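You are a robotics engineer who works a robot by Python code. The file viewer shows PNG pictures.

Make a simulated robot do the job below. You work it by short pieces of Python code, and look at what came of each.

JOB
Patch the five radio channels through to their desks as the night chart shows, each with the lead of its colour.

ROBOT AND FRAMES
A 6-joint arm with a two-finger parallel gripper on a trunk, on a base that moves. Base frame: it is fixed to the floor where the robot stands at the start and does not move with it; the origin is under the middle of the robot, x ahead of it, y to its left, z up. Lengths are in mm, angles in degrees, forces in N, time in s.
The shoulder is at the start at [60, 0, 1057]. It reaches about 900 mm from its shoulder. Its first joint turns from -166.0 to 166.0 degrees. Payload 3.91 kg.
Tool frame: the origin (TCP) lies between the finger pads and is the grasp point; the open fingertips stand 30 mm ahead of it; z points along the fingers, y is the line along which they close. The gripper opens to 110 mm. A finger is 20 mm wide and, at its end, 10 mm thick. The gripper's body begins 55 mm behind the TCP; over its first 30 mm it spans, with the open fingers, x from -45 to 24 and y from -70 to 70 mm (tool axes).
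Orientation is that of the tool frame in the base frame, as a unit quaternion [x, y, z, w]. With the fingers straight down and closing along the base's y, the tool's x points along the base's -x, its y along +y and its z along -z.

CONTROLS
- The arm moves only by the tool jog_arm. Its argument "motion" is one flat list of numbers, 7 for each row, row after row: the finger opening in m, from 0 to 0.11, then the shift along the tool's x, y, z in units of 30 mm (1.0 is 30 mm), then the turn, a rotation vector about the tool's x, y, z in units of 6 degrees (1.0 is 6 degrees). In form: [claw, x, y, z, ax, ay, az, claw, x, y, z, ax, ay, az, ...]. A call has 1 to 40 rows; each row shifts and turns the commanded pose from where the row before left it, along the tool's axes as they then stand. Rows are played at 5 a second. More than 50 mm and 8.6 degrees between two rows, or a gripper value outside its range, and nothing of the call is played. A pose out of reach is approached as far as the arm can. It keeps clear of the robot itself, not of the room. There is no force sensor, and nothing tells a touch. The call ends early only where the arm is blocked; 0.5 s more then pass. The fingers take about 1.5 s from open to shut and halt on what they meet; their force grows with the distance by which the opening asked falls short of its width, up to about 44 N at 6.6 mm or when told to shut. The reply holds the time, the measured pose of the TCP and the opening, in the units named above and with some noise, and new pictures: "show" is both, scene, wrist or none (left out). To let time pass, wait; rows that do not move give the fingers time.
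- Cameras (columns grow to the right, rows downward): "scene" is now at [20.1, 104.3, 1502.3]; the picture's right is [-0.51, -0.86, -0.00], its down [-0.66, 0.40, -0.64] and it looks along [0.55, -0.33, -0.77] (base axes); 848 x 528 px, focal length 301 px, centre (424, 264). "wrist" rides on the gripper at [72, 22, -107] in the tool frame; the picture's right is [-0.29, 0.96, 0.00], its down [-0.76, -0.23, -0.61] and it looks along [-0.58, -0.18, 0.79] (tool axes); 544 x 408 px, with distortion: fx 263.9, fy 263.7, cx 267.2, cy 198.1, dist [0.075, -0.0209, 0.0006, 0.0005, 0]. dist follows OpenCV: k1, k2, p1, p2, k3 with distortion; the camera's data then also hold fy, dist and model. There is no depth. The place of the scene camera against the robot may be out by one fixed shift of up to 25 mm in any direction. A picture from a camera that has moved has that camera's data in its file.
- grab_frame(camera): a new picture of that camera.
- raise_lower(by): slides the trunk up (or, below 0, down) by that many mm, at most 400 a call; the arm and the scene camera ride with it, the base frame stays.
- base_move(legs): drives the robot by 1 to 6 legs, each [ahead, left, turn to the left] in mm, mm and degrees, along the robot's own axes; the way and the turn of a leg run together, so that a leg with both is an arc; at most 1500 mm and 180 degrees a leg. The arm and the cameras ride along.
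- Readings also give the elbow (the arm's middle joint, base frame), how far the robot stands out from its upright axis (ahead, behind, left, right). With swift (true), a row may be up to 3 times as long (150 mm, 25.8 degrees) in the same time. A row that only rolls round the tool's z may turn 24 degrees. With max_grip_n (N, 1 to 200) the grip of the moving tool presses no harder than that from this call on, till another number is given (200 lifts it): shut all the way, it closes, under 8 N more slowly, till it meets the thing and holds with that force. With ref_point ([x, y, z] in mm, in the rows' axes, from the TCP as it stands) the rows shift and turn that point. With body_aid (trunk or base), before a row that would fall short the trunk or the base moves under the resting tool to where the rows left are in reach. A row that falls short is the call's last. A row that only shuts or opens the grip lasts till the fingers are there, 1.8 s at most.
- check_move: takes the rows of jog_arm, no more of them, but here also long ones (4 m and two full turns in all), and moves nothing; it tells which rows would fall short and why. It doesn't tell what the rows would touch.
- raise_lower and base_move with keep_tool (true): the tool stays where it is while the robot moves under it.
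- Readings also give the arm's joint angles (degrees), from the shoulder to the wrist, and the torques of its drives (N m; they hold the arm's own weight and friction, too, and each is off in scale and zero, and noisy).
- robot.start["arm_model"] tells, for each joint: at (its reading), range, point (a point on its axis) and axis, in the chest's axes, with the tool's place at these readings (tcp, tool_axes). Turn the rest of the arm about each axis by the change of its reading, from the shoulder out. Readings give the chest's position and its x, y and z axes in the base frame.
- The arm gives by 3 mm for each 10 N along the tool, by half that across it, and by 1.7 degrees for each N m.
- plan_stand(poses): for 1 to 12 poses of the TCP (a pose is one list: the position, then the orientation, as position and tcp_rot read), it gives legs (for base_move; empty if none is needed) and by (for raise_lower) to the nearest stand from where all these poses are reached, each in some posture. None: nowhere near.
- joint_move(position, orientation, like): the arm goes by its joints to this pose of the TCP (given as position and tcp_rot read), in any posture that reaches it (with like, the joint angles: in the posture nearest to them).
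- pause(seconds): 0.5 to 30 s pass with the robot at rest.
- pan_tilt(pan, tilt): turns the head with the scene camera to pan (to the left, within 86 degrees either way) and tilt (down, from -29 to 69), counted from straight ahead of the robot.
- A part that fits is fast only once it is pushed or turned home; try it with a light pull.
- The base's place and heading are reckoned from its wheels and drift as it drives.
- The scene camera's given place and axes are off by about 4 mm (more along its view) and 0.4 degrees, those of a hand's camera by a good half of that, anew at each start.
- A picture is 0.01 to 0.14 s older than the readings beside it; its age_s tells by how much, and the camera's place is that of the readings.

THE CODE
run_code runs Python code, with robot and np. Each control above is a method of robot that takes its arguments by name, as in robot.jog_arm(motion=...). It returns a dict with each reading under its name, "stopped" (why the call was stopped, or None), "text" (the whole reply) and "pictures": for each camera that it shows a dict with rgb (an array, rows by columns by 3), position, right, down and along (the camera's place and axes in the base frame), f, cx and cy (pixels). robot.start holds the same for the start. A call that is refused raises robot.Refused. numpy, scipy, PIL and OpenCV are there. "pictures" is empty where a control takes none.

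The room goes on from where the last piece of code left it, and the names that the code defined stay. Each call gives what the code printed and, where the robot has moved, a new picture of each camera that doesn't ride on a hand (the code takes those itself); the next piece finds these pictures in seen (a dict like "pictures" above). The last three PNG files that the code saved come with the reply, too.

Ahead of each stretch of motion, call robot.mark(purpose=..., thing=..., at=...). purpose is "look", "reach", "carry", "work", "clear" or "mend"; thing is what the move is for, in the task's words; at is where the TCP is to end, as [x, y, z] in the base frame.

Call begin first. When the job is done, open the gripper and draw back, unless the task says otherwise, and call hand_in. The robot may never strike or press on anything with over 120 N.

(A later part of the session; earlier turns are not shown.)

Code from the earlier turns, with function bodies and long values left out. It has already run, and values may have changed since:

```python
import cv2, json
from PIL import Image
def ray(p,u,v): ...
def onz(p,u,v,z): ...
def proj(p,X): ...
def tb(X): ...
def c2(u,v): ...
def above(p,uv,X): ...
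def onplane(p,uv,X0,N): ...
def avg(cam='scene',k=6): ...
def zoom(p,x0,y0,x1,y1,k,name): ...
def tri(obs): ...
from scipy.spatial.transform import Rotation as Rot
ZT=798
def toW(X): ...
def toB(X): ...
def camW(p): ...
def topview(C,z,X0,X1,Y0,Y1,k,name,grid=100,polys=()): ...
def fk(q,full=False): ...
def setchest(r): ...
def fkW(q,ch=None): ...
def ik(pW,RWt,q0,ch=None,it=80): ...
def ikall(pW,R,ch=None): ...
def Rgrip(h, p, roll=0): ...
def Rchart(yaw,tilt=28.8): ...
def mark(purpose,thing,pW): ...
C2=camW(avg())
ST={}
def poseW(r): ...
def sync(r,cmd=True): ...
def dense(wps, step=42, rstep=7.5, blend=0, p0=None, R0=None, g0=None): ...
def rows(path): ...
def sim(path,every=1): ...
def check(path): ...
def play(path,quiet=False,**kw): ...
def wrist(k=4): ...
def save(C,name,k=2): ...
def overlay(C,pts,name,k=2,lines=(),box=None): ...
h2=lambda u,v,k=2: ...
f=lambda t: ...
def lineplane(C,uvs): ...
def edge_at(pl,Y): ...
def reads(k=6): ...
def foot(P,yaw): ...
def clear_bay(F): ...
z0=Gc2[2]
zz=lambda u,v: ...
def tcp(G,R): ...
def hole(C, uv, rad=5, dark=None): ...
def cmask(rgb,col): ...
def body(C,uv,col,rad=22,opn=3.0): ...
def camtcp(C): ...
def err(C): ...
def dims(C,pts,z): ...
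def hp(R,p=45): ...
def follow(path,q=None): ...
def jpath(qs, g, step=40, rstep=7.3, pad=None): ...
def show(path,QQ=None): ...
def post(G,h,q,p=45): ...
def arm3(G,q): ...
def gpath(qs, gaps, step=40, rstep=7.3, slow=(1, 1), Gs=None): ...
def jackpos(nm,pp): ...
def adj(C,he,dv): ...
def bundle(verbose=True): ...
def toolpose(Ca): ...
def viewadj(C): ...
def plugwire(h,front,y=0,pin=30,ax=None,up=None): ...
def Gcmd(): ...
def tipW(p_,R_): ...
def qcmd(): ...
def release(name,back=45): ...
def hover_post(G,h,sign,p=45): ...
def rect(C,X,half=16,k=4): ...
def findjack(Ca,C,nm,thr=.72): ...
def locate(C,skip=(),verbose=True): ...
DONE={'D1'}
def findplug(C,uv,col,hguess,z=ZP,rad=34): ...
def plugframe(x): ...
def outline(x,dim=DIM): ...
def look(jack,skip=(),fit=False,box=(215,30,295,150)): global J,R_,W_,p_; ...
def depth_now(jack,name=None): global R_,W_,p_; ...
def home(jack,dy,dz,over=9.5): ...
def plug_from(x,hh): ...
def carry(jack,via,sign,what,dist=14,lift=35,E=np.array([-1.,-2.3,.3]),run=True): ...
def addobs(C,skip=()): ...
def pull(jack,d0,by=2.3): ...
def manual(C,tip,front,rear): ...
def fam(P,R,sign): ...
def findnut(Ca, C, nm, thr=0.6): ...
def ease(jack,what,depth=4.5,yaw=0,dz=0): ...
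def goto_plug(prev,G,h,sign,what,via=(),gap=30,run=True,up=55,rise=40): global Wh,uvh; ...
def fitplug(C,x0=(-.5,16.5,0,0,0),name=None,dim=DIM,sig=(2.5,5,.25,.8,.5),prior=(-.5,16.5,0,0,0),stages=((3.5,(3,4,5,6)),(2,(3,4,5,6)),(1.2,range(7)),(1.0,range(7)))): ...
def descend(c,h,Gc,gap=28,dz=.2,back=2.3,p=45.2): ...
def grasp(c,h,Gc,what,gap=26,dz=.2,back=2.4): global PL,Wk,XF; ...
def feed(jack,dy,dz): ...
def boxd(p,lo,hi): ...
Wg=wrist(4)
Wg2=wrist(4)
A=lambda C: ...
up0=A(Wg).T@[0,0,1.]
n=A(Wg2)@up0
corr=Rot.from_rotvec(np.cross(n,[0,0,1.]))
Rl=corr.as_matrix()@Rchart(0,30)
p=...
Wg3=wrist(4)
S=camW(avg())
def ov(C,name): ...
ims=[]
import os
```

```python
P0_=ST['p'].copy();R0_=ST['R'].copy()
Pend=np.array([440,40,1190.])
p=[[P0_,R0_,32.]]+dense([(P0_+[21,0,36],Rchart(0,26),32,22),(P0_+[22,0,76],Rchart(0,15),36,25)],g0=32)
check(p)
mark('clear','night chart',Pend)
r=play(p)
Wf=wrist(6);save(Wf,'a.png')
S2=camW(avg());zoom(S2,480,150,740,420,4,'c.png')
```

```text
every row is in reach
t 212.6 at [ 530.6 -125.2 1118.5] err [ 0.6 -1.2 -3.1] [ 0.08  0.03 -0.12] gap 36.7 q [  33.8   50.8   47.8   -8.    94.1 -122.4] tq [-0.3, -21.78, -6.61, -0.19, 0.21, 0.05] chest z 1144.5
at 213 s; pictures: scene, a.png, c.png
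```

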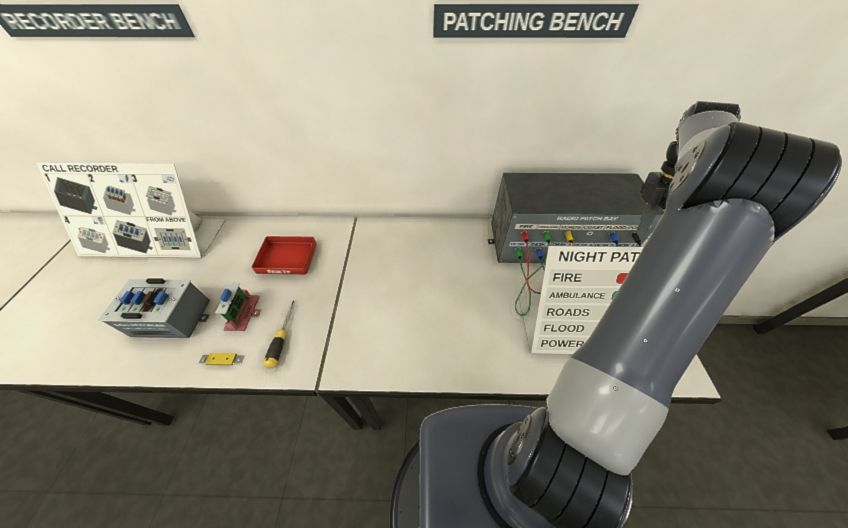

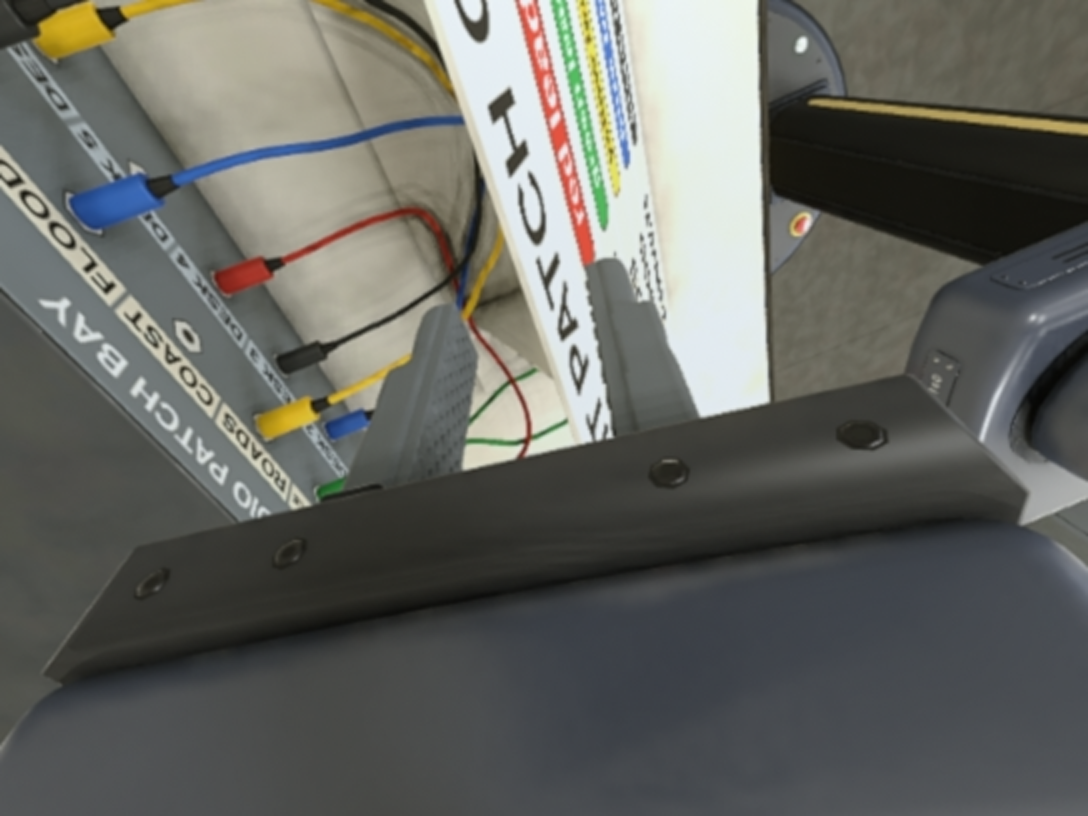

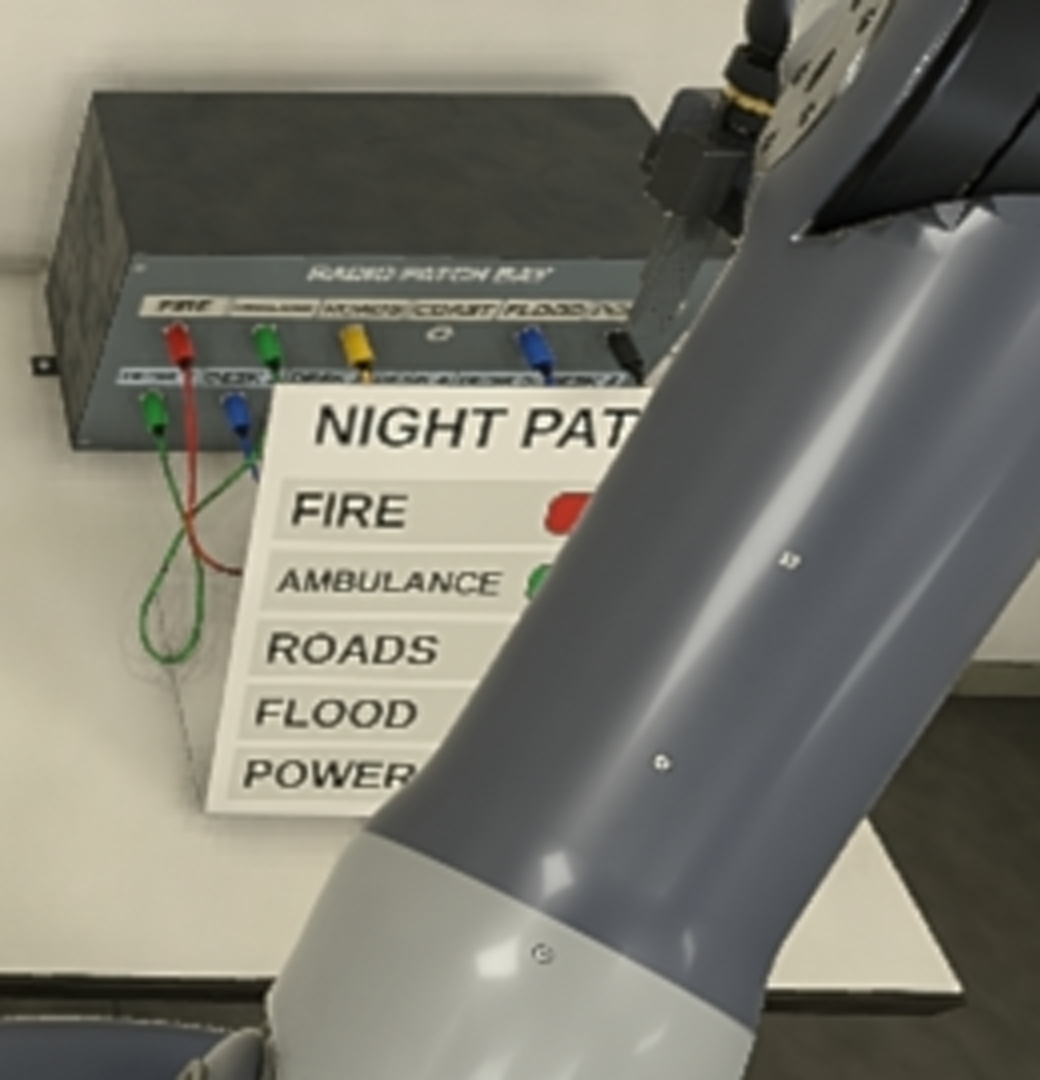

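```python
Pend=np.array([460,-30,1215.])
p=dense([(np.array([520,-110,1160.]),Rchart(0,8),45,30),(Pend,Rchart(0,-4),60,36)],blend=1)
txt=robot.check_move(motion=rows(p))['text'];print(txt)
assert 'every row is in reach' in txt
mark('clear','night chart',Pend)
r=play(p)
Wf2=wrist(8);save(Wf2,'a.png')
zoom(Wf,0,0,200,270,5,'b.png')
S3=camW(avg());zoom(S3,480,150,740,420,4,'c.png')
```

```text
every row is in reach
t 214.4 at [ 458.9  -31.8 1212.5] err [-1.1 -1.8 -2.5] [ 0.12 -0.04  0.  ] gap 59.7 q [  33.4   19.8   78.7    2.3   78.1 -122.7] tq [0.11, -12.16, -7.41, 0.1, 0.03, -0.08] chest z 1144.5
at 214 s; pictures: scene, a.png, b.png, c.png
```

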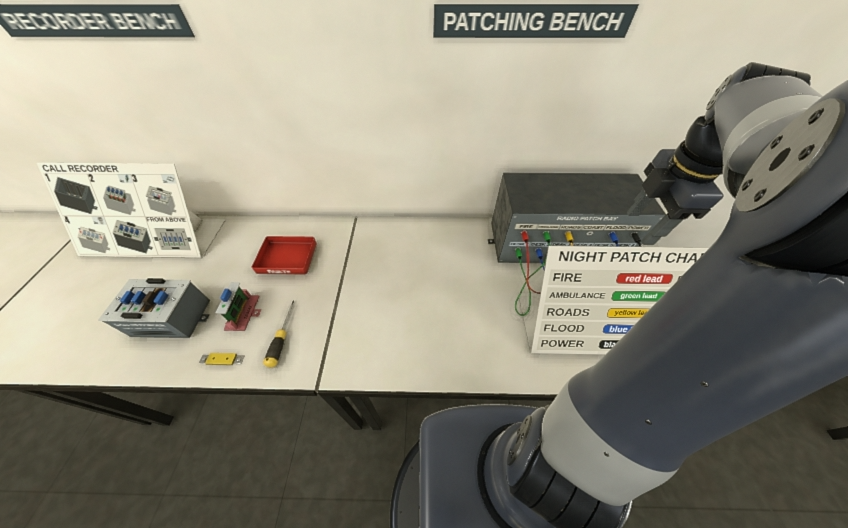

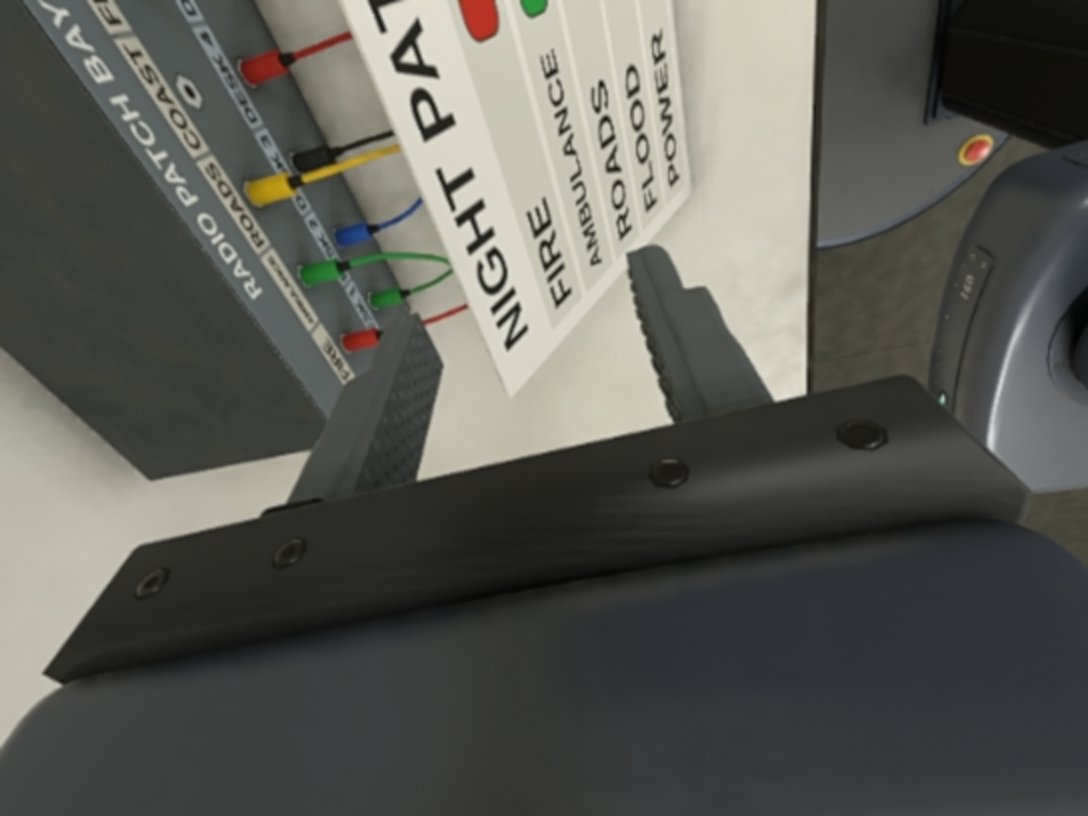

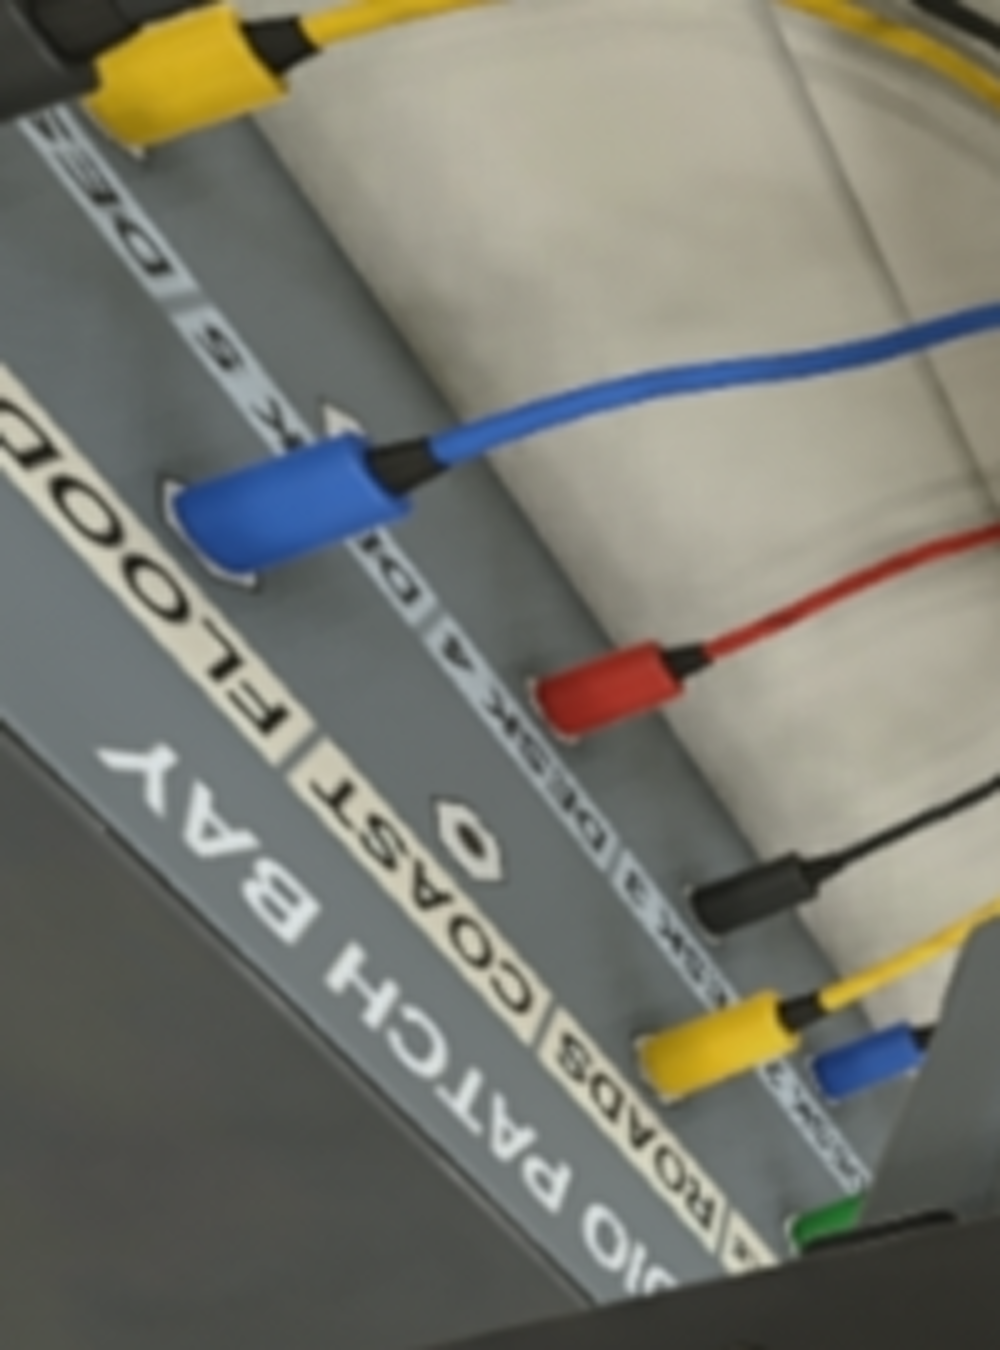

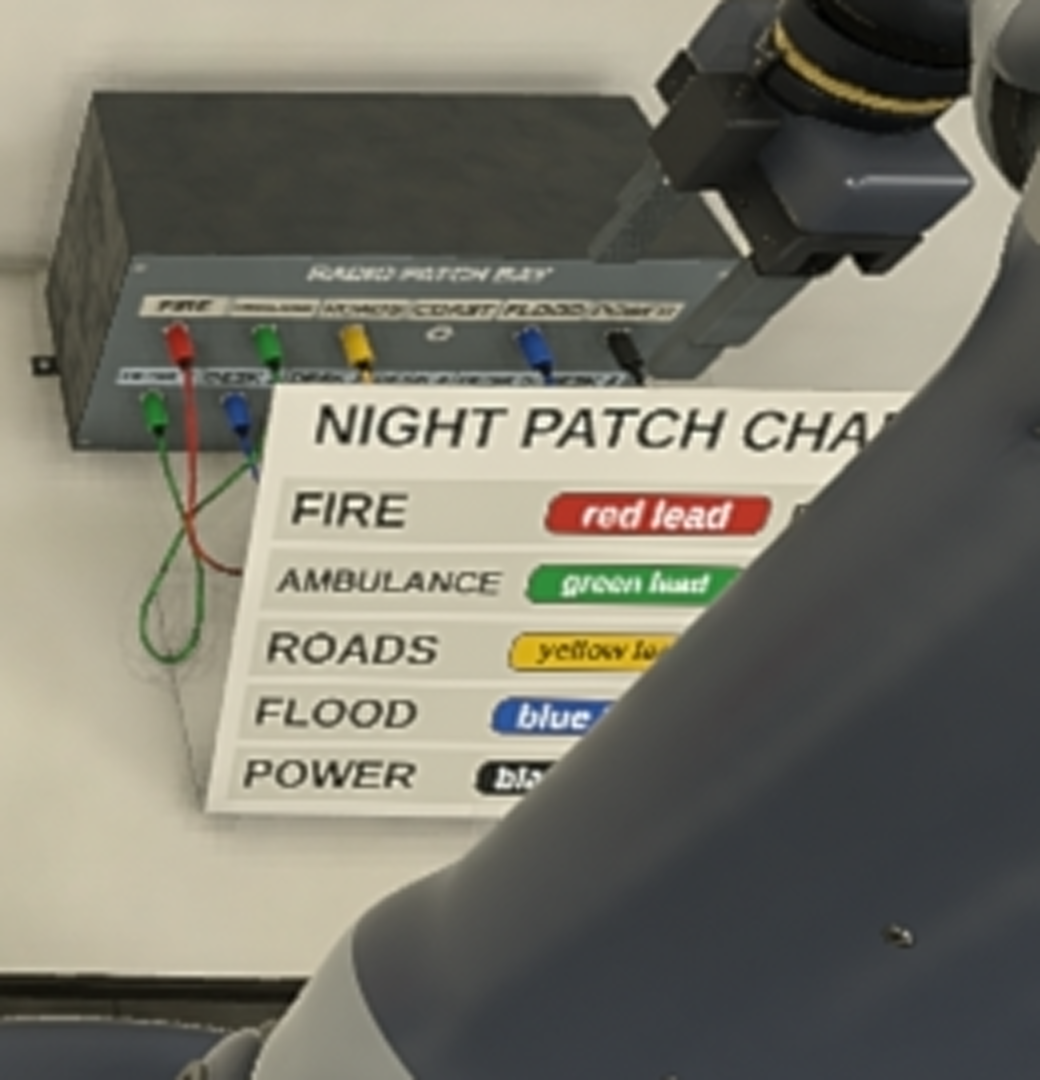

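```python
zoom(Wf2,100,10,220,190,7,'a.png')
Image.fromarray(np.vstack([cv2.resize(C['rgb'][150:380,30:340],None,fx=2.5,fy=2.5,interpolation=cv2.INTER_CUBIC) for C in (C2,S3)])).save('b.png')
zoom(S3,505,218,660,268,8,'c.png')
print(sorted(DONE))
```

```text
['AMBULANCE', 'D1', 'D2', 'D3', 'D4', 'D6', 'FIRE', 'FLOOD', 'POWER', 'ROADS']
at 214 s; pictures: a.png, b.png, c.png
```

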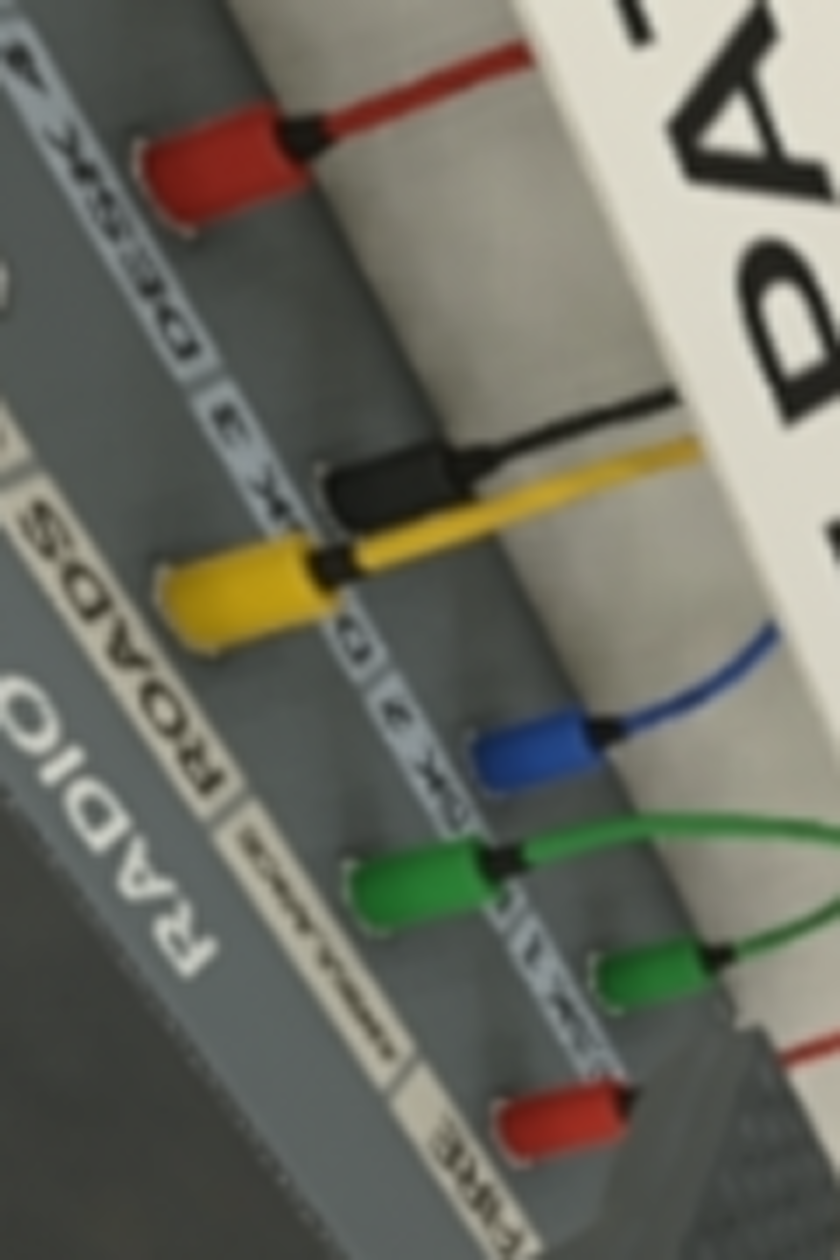

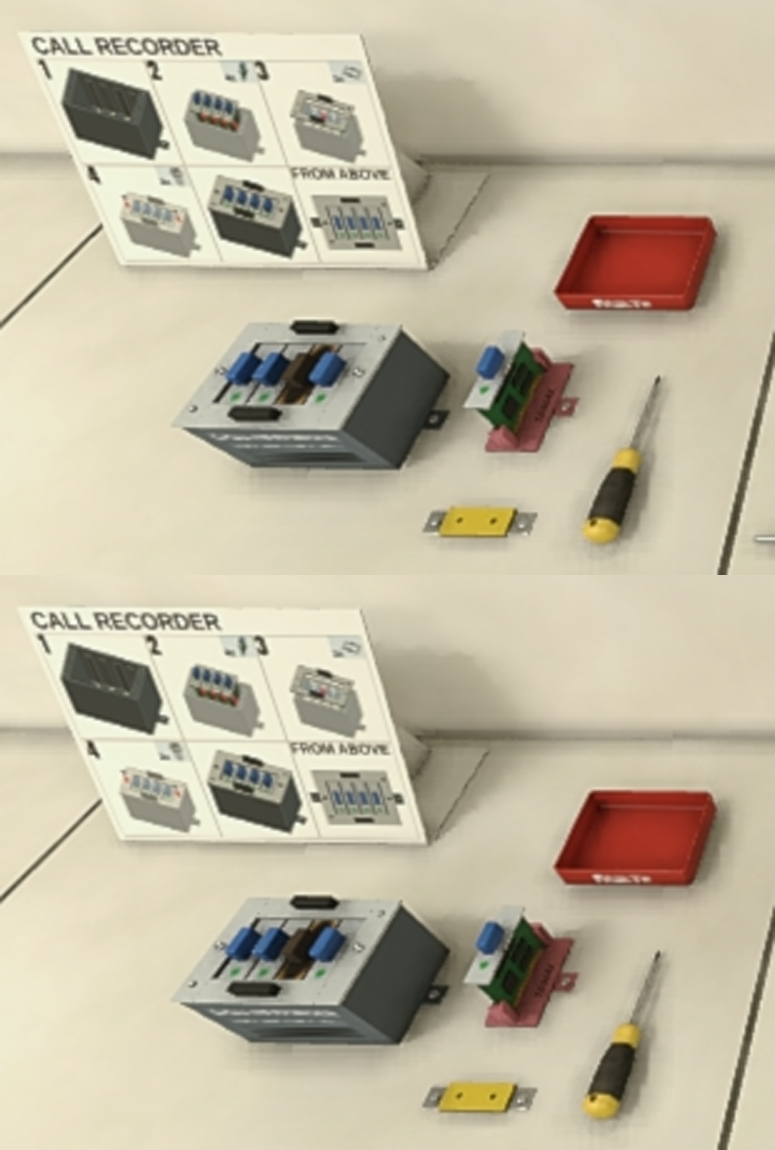

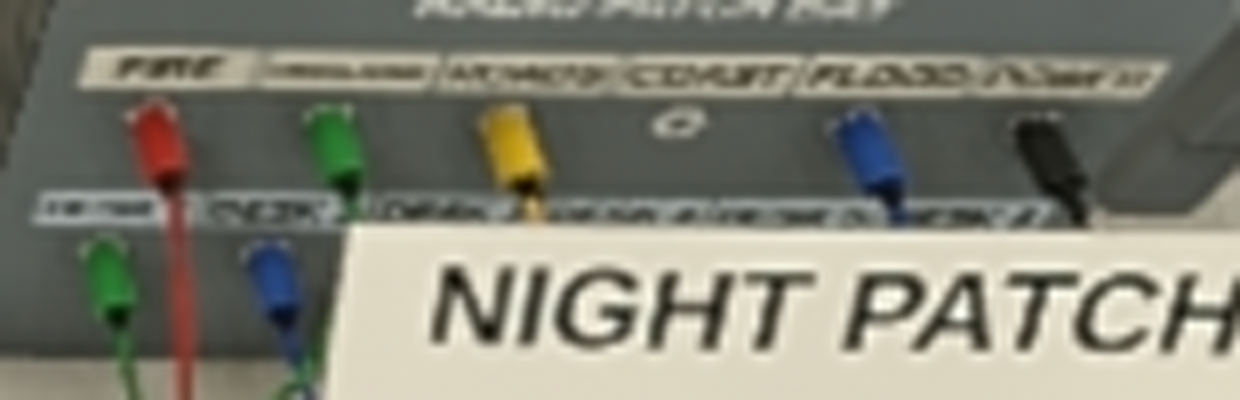

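Request:
hand_in()

```text
Handed in.
```

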